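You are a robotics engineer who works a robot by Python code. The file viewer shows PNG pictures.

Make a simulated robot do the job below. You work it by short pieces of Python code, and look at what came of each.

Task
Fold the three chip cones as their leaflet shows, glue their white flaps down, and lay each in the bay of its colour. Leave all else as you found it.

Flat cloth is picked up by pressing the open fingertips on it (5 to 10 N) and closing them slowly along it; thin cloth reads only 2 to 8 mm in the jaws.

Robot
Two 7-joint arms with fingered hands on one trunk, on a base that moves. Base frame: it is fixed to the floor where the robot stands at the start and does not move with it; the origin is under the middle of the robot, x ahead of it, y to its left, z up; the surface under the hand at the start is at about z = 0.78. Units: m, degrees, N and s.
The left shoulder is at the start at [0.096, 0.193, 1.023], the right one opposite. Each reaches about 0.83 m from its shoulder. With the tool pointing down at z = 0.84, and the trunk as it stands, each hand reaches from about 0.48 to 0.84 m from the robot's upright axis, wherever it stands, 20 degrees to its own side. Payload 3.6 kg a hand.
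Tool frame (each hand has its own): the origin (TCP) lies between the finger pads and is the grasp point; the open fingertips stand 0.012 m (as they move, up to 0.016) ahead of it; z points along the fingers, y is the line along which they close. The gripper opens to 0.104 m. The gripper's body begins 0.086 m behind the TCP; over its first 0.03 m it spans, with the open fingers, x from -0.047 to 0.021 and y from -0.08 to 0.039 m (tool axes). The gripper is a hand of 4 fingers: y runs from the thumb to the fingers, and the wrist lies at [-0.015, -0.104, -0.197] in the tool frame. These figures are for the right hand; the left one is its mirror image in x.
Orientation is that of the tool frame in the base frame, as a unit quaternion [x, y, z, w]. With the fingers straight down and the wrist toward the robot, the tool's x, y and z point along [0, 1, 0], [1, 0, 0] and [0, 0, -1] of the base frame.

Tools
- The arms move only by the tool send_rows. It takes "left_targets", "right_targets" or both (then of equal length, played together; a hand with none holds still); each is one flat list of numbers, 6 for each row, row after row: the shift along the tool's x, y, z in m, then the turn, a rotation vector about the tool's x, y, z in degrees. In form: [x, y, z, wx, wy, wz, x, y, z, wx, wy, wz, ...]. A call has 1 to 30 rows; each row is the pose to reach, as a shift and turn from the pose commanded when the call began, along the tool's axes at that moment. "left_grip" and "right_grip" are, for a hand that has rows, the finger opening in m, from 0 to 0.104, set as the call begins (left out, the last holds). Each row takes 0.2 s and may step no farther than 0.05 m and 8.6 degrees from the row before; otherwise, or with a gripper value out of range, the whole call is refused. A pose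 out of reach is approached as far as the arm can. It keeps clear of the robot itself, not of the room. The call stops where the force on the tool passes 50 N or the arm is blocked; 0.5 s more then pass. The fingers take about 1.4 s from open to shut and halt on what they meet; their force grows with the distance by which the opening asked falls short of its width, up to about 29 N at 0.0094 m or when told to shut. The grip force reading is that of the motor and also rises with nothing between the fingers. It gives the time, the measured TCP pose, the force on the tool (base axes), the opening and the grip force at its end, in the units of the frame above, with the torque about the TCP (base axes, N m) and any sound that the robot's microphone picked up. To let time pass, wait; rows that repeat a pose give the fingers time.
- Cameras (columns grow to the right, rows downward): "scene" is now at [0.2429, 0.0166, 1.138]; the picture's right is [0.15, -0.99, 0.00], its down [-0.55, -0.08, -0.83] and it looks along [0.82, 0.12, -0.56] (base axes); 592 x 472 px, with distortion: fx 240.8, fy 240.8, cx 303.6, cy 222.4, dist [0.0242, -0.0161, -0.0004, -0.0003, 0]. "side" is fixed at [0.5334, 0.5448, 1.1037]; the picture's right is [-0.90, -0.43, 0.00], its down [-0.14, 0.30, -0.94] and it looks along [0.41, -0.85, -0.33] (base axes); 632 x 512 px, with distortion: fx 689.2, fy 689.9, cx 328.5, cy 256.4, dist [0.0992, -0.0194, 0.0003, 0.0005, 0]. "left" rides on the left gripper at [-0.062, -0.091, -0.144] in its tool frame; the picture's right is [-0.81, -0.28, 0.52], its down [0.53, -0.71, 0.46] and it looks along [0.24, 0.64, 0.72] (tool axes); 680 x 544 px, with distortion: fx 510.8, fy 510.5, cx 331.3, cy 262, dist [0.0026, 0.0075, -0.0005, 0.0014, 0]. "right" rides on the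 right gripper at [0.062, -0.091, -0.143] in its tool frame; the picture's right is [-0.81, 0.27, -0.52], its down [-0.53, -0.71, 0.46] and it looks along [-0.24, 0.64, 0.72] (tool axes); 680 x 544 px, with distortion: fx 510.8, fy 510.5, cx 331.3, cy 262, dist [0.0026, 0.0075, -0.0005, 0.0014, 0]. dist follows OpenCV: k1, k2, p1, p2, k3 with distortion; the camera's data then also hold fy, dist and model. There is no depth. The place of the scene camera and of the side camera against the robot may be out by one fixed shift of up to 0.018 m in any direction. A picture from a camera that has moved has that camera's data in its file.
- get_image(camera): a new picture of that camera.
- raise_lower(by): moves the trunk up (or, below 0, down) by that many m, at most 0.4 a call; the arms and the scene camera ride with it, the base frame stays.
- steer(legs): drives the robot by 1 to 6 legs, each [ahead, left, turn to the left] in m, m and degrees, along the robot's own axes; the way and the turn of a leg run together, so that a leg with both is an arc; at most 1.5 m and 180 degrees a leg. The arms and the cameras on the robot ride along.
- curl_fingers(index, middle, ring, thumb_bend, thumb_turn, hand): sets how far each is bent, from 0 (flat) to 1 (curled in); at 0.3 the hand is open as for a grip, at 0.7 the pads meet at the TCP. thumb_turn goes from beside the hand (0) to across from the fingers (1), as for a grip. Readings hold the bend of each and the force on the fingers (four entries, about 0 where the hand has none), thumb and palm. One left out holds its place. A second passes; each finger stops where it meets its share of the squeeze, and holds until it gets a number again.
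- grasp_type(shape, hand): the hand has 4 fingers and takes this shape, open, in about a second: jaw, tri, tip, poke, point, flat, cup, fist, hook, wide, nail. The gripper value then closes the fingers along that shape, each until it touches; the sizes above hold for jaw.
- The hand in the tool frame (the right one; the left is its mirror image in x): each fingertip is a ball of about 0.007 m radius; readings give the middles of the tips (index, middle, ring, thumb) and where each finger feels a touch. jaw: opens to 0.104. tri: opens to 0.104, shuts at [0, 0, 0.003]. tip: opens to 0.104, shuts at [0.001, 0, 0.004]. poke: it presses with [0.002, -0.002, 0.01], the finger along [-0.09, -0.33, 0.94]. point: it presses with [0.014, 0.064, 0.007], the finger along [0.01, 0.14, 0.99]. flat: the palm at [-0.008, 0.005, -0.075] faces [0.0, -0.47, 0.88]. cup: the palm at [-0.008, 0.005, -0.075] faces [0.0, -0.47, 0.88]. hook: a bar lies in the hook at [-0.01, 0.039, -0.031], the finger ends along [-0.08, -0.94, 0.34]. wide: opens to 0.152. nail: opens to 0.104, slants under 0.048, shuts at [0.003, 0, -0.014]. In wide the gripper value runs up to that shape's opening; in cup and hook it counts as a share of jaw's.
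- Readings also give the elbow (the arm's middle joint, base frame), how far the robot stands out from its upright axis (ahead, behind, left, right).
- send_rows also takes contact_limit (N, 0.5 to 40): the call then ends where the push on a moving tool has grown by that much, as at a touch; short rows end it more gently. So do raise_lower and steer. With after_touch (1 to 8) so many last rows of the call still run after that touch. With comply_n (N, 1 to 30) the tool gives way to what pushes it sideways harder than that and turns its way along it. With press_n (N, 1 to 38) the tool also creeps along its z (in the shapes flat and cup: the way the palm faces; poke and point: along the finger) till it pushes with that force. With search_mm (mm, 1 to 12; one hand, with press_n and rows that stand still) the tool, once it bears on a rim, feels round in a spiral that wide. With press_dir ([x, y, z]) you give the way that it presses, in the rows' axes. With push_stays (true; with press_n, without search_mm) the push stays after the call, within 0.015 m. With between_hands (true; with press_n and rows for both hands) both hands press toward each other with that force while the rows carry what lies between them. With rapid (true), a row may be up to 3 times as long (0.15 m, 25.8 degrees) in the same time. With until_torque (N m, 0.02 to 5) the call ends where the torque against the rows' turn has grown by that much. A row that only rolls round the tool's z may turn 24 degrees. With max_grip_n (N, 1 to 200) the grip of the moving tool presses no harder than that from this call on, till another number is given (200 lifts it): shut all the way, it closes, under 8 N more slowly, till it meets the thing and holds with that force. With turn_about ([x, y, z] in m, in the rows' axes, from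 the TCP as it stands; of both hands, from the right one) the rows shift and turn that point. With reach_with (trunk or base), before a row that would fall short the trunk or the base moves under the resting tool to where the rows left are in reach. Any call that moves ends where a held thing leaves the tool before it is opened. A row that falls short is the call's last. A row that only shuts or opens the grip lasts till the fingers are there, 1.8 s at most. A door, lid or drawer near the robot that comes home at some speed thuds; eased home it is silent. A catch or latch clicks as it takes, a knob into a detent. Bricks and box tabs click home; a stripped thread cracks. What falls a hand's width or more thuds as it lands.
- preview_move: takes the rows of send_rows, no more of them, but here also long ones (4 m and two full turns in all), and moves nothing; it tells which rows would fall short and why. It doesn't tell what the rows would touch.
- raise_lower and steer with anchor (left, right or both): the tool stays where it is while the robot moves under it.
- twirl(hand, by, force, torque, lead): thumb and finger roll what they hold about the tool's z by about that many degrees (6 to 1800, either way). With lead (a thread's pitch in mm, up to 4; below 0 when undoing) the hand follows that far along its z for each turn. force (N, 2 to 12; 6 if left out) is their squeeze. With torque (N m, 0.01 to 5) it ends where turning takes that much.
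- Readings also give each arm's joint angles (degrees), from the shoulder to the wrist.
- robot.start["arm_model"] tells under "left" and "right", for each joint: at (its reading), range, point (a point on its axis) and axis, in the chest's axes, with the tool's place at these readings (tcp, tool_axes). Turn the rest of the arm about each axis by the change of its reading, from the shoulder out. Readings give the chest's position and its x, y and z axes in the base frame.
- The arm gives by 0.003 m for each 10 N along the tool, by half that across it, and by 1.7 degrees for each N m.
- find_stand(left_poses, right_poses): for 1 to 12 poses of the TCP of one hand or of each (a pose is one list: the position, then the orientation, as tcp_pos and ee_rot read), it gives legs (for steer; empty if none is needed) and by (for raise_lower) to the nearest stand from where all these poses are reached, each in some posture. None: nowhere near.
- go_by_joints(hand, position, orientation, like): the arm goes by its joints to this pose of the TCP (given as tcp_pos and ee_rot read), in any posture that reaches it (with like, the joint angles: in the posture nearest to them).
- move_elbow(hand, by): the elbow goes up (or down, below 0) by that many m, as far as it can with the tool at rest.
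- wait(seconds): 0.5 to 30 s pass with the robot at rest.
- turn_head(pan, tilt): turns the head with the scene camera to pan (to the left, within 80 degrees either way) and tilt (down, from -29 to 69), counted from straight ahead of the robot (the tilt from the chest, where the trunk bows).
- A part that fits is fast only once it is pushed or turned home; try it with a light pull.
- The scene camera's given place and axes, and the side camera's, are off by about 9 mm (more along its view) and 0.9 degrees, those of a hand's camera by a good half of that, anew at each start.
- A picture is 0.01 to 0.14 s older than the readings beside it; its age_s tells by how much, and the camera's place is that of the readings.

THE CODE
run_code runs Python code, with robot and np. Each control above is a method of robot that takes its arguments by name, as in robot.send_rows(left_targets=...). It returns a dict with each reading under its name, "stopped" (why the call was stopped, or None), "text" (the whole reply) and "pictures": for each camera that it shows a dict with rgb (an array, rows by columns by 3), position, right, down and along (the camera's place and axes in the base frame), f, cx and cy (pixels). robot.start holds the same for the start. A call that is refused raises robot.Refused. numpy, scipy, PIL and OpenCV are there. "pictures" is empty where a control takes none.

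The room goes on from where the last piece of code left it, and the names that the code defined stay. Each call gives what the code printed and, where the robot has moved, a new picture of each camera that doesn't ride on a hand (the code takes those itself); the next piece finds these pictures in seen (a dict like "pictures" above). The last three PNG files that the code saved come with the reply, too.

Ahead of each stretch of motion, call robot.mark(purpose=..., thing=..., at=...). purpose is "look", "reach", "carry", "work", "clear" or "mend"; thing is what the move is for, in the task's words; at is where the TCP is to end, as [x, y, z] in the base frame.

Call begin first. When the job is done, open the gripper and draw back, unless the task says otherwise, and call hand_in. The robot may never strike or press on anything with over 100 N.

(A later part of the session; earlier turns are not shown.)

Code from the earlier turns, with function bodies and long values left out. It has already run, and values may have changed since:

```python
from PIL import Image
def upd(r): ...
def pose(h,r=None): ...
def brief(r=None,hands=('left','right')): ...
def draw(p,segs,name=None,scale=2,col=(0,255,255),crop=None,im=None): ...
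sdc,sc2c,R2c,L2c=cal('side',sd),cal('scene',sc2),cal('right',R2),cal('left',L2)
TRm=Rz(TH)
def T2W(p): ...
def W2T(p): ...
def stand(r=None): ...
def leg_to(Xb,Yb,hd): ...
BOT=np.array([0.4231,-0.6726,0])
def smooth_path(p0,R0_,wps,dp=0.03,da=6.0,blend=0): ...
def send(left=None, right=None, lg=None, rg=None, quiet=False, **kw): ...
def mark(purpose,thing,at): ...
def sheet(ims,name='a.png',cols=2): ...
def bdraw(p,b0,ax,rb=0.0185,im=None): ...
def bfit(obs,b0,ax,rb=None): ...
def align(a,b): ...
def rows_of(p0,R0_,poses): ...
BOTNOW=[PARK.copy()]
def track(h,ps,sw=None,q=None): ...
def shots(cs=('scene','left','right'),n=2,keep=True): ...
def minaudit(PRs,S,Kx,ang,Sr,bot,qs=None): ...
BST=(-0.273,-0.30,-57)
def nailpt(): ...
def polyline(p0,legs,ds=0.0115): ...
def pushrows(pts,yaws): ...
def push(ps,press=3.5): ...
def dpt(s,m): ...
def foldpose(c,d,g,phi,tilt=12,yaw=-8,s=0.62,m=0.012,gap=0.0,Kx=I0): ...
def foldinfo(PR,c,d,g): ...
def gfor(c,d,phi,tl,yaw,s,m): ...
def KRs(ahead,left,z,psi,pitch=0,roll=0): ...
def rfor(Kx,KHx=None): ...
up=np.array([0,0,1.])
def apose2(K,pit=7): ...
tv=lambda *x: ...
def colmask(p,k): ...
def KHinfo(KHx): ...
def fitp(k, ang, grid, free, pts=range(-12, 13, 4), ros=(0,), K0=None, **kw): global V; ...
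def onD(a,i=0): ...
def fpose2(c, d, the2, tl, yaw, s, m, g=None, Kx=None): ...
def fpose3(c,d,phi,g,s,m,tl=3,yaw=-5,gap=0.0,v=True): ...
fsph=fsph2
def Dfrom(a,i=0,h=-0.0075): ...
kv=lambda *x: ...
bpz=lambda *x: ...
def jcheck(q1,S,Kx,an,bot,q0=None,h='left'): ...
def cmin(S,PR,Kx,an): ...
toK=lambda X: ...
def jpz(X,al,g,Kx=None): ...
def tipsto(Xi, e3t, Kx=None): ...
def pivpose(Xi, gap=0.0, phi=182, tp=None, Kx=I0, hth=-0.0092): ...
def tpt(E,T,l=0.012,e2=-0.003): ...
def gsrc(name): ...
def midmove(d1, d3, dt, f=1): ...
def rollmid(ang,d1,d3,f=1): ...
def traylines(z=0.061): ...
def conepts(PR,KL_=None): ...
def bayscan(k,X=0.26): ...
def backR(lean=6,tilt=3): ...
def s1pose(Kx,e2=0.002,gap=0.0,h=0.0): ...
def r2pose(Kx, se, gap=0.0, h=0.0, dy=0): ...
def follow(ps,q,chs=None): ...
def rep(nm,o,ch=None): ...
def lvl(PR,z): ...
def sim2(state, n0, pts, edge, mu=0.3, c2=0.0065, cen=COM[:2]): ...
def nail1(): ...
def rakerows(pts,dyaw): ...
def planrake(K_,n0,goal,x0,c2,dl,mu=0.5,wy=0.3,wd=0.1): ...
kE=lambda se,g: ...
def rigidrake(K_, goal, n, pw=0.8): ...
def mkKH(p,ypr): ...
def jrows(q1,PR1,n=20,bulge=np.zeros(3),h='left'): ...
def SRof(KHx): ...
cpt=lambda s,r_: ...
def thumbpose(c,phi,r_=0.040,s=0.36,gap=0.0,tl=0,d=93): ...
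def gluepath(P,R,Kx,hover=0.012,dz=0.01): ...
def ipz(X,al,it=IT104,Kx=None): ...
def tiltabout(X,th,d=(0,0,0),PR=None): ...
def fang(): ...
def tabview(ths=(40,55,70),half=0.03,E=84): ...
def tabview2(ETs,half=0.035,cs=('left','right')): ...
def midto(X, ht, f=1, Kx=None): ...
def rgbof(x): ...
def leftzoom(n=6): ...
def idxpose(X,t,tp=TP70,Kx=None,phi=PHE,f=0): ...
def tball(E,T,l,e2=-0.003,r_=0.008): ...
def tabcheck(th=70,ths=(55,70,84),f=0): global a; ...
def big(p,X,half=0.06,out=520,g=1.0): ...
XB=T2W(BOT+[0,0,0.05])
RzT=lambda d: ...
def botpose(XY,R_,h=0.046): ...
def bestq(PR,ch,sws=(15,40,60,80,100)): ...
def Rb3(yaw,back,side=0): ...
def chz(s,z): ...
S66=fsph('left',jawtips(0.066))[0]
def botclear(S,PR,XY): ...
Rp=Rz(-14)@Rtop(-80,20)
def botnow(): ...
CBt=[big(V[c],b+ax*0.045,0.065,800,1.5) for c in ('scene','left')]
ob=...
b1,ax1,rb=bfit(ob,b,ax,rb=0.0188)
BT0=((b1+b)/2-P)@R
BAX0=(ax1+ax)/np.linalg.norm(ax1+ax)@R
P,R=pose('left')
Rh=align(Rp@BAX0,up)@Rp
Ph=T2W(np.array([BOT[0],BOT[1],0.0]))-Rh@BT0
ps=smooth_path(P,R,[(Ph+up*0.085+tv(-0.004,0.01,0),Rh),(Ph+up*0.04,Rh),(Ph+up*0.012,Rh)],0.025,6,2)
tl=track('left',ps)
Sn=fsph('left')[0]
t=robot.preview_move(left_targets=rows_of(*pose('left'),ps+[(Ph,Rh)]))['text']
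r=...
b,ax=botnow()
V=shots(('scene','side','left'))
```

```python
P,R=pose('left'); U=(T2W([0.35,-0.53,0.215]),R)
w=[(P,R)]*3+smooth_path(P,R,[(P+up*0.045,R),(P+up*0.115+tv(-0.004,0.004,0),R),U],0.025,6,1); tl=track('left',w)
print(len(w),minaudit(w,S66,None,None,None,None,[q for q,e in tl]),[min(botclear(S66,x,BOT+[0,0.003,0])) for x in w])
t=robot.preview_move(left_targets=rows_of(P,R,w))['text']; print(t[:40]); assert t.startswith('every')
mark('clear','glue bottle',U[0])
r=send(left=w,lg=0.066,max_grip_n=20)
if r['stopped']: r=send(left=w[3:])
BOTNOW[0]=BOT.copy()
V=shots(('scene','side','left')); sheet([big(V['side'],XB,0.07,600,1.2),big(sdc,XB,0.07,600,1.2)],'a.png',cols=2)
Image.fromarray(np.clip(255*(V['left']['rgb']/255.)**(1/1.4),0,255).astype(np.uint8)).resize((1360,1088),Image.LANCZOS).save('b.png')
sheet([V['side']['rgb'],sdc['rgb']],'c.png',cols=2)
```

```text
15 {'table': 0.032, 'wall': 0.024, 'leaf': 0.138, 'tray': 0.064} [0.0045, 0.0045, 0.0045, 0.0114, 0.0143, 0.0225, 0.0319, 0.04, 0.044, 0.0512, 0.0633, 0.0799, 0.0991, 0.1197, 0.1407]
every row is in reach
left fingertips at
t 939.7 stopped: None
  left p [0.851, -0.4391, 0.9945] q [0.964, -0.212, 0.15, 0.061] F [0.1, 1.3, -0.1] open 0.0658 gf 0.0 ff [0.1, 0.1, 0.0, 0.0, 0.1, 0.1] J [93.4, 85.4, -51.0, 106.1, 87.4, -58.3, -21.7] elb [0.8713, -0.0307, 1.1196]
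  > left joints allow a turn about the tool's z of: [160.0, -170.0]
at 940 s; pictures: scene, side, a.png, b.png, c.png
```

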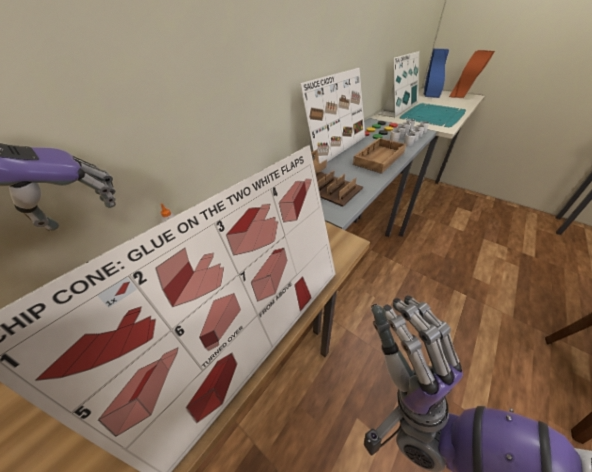

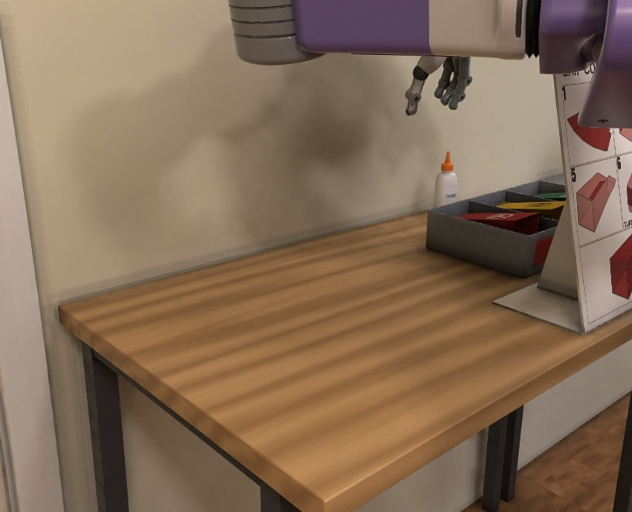

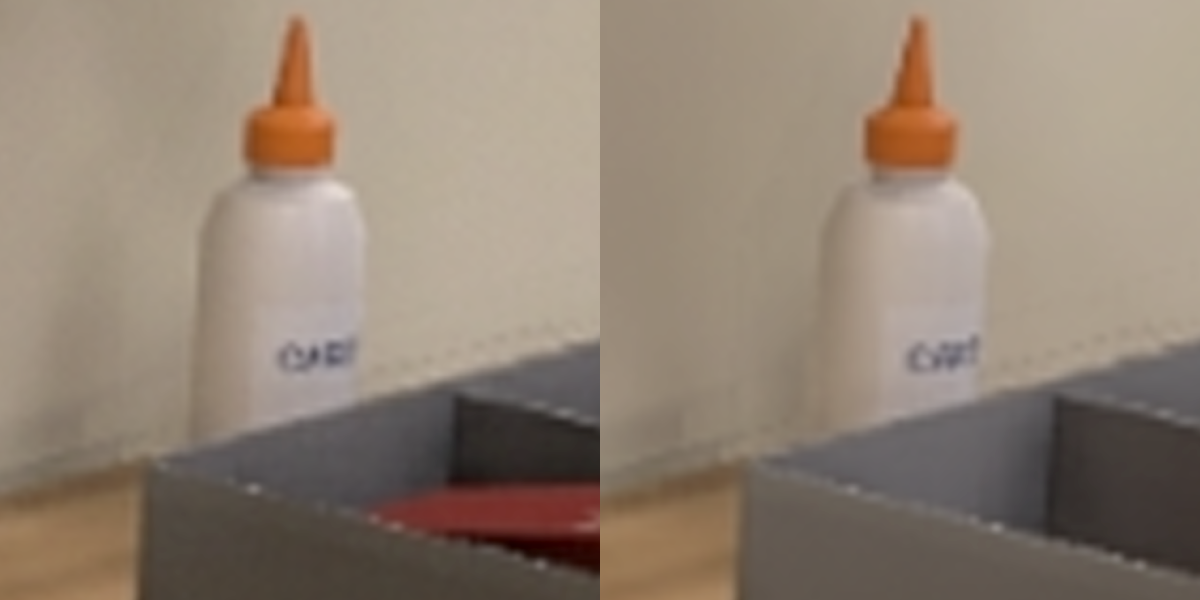

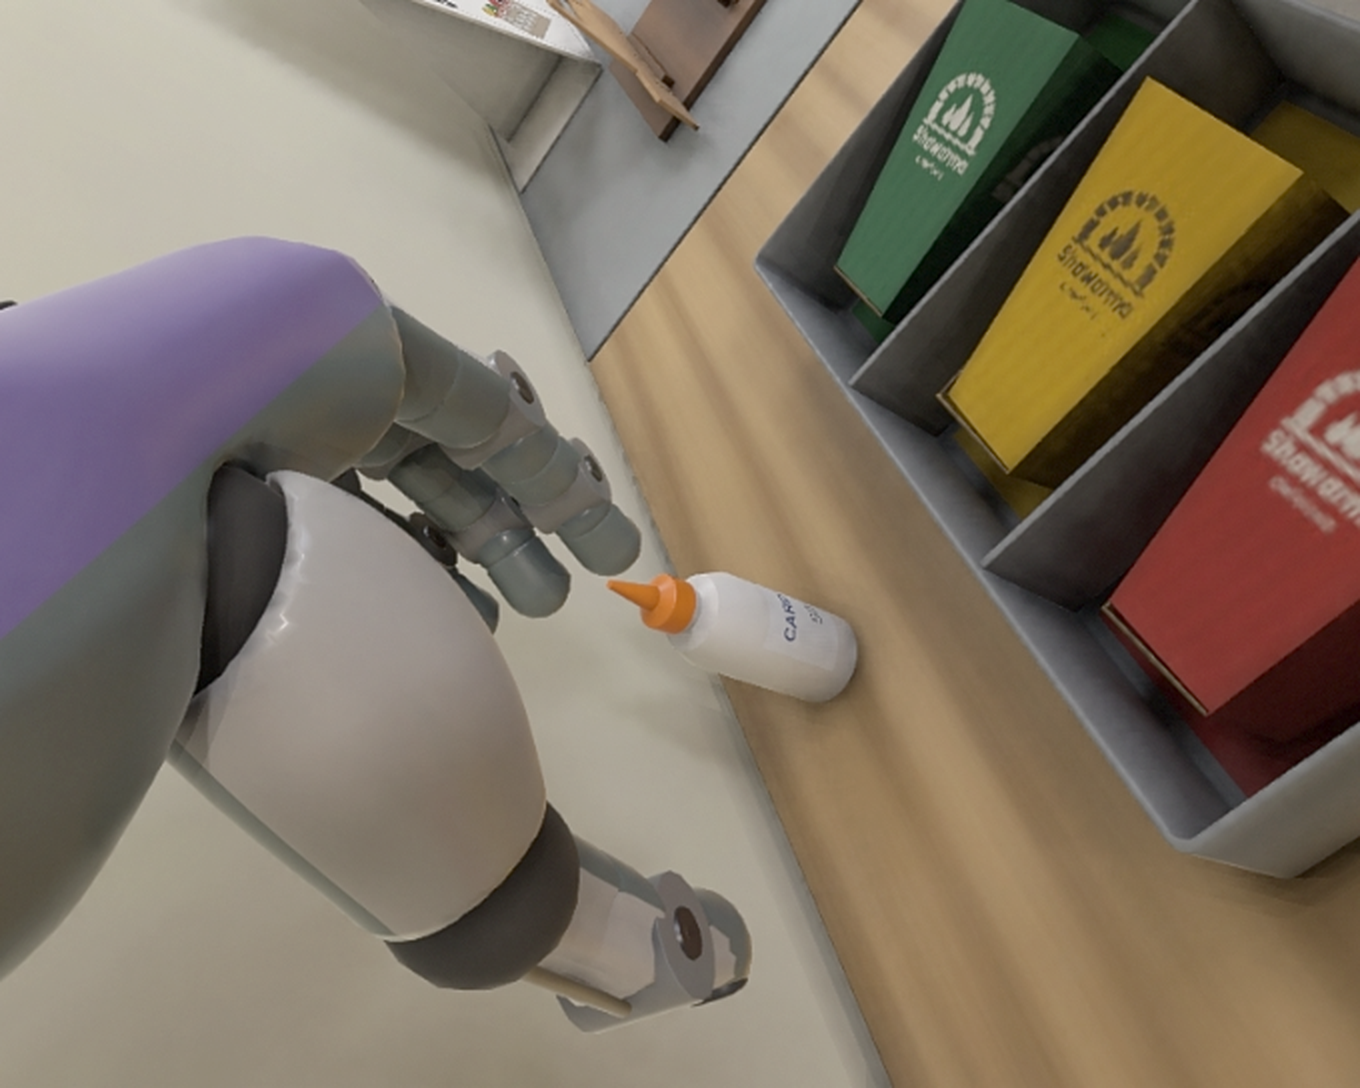

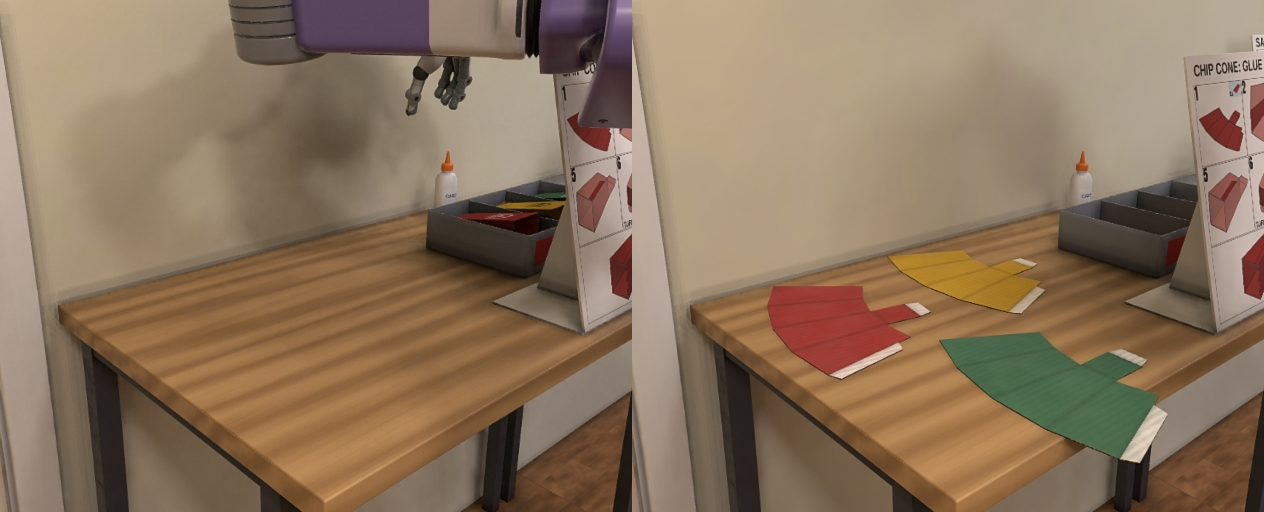

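```python
from PIL import Image
for c in ["scene","side","left"]:
    r = robot.get_image(camera=c)
    p = r["pictures"][c]
    im = Image.fromarray(p["rgb"])
    im = im.resize((im.width*2, im.height*2), Image.LANCZOS)
    im.save(f"final_{c}.png")
print(r["text"][:1500])
```

```text
taken
at 940 s; pictures: final_scene.png, final_side.png, final_left.png
```

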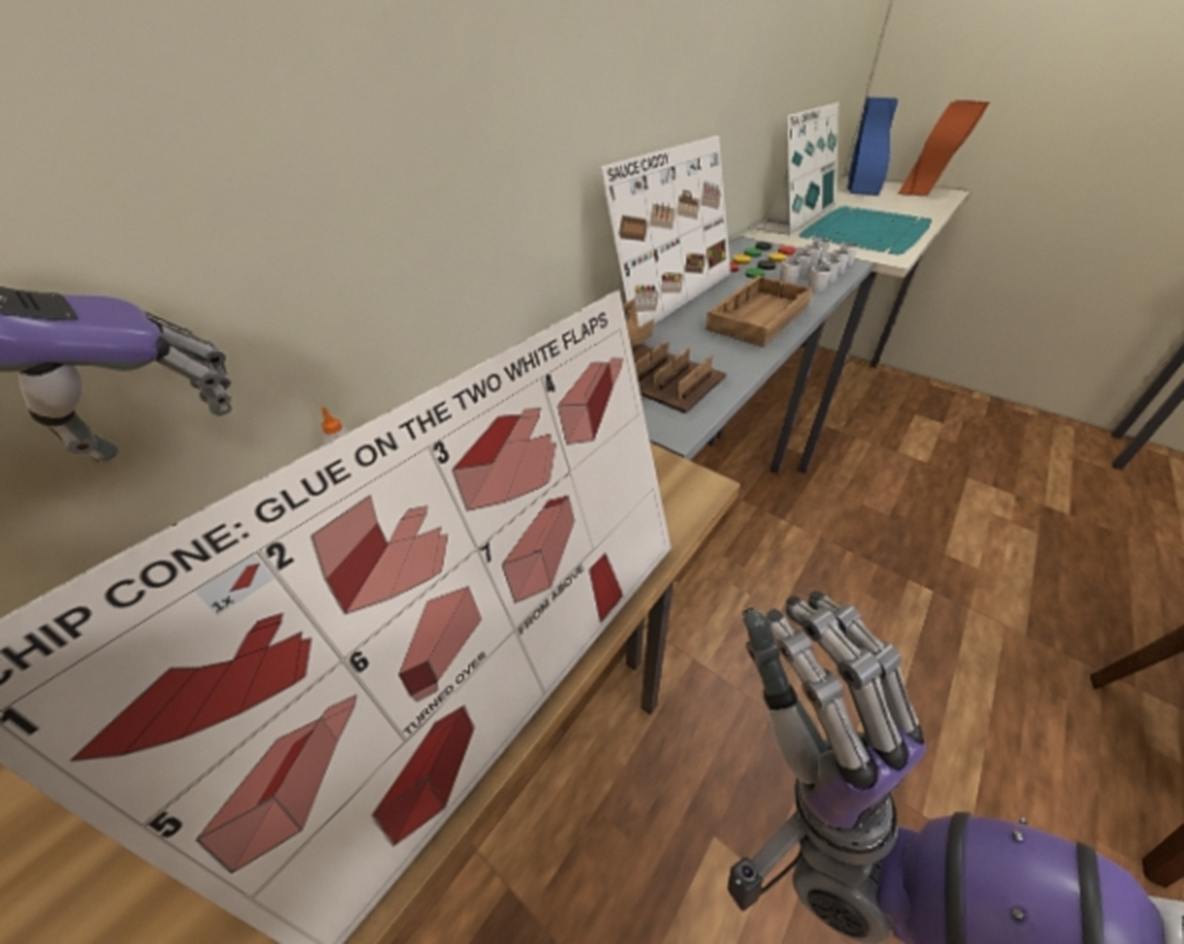

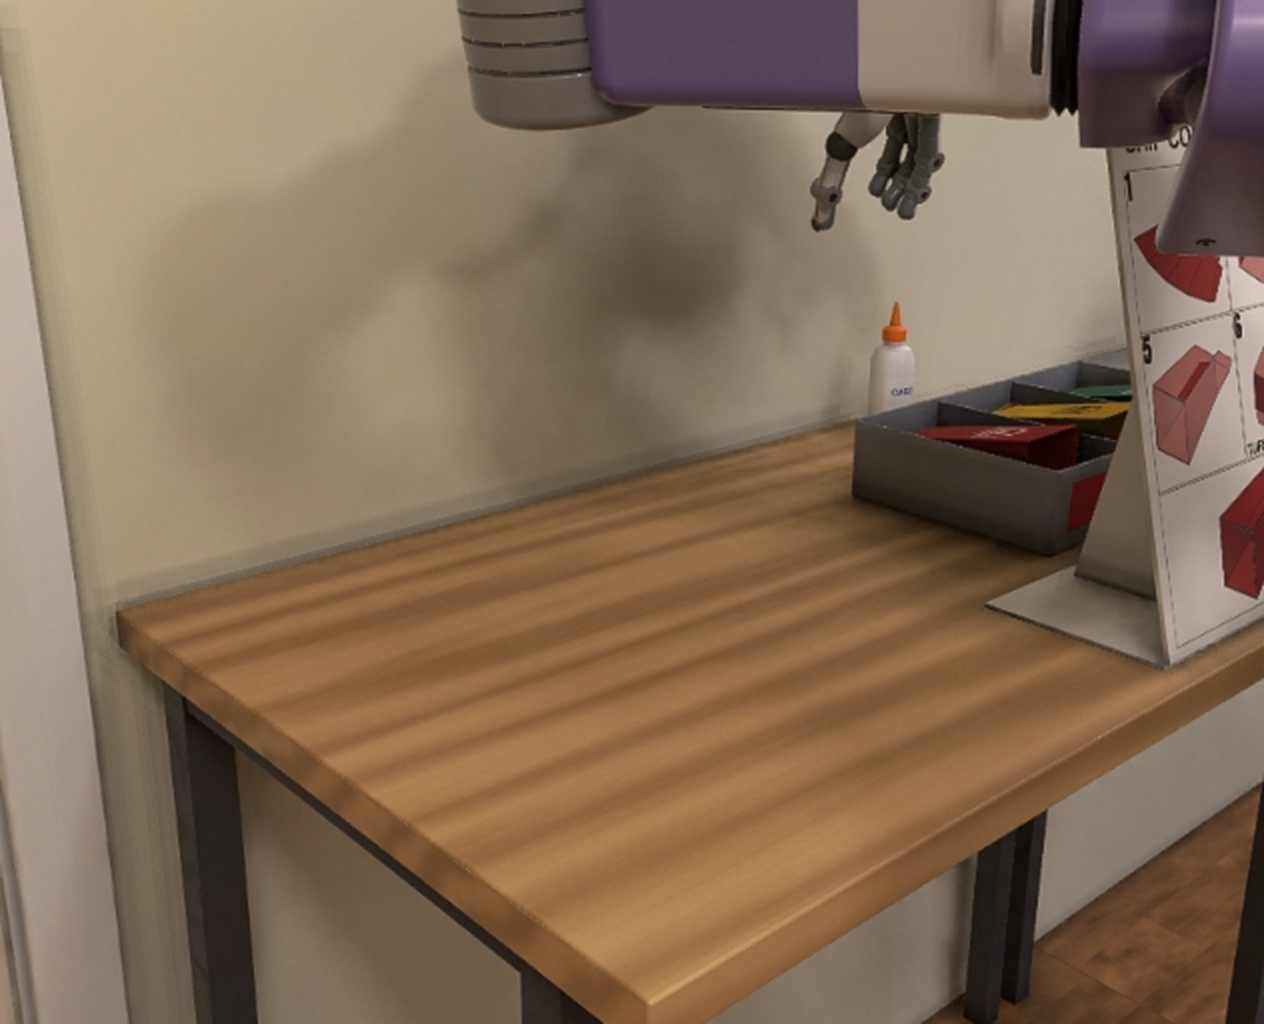

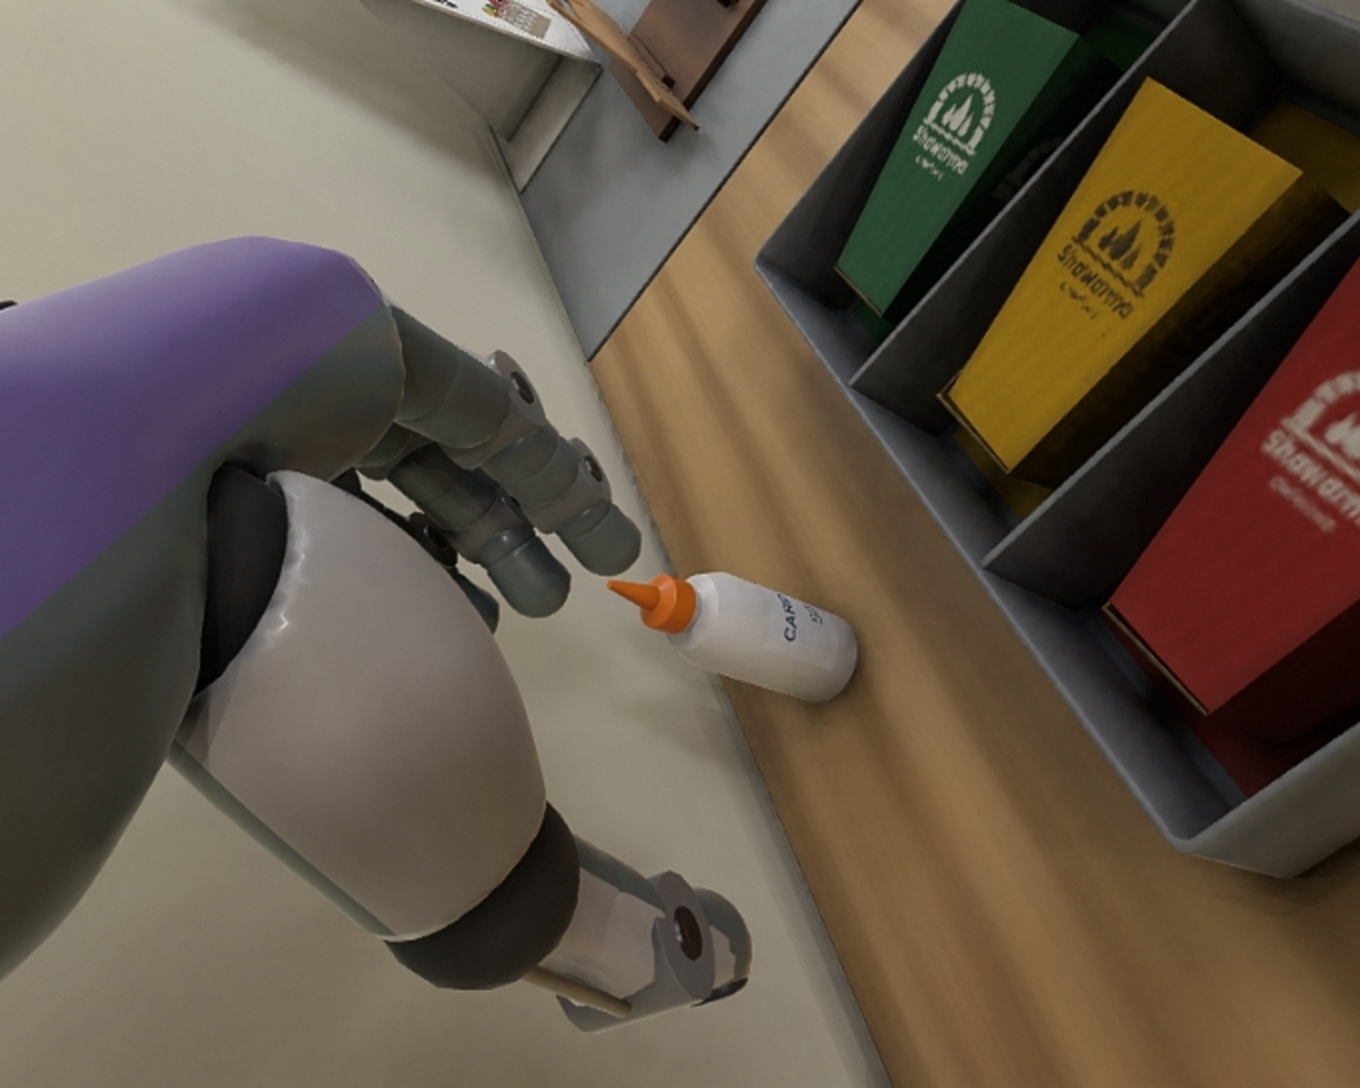

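Request:
hand_in()

```text
Handed in.
```

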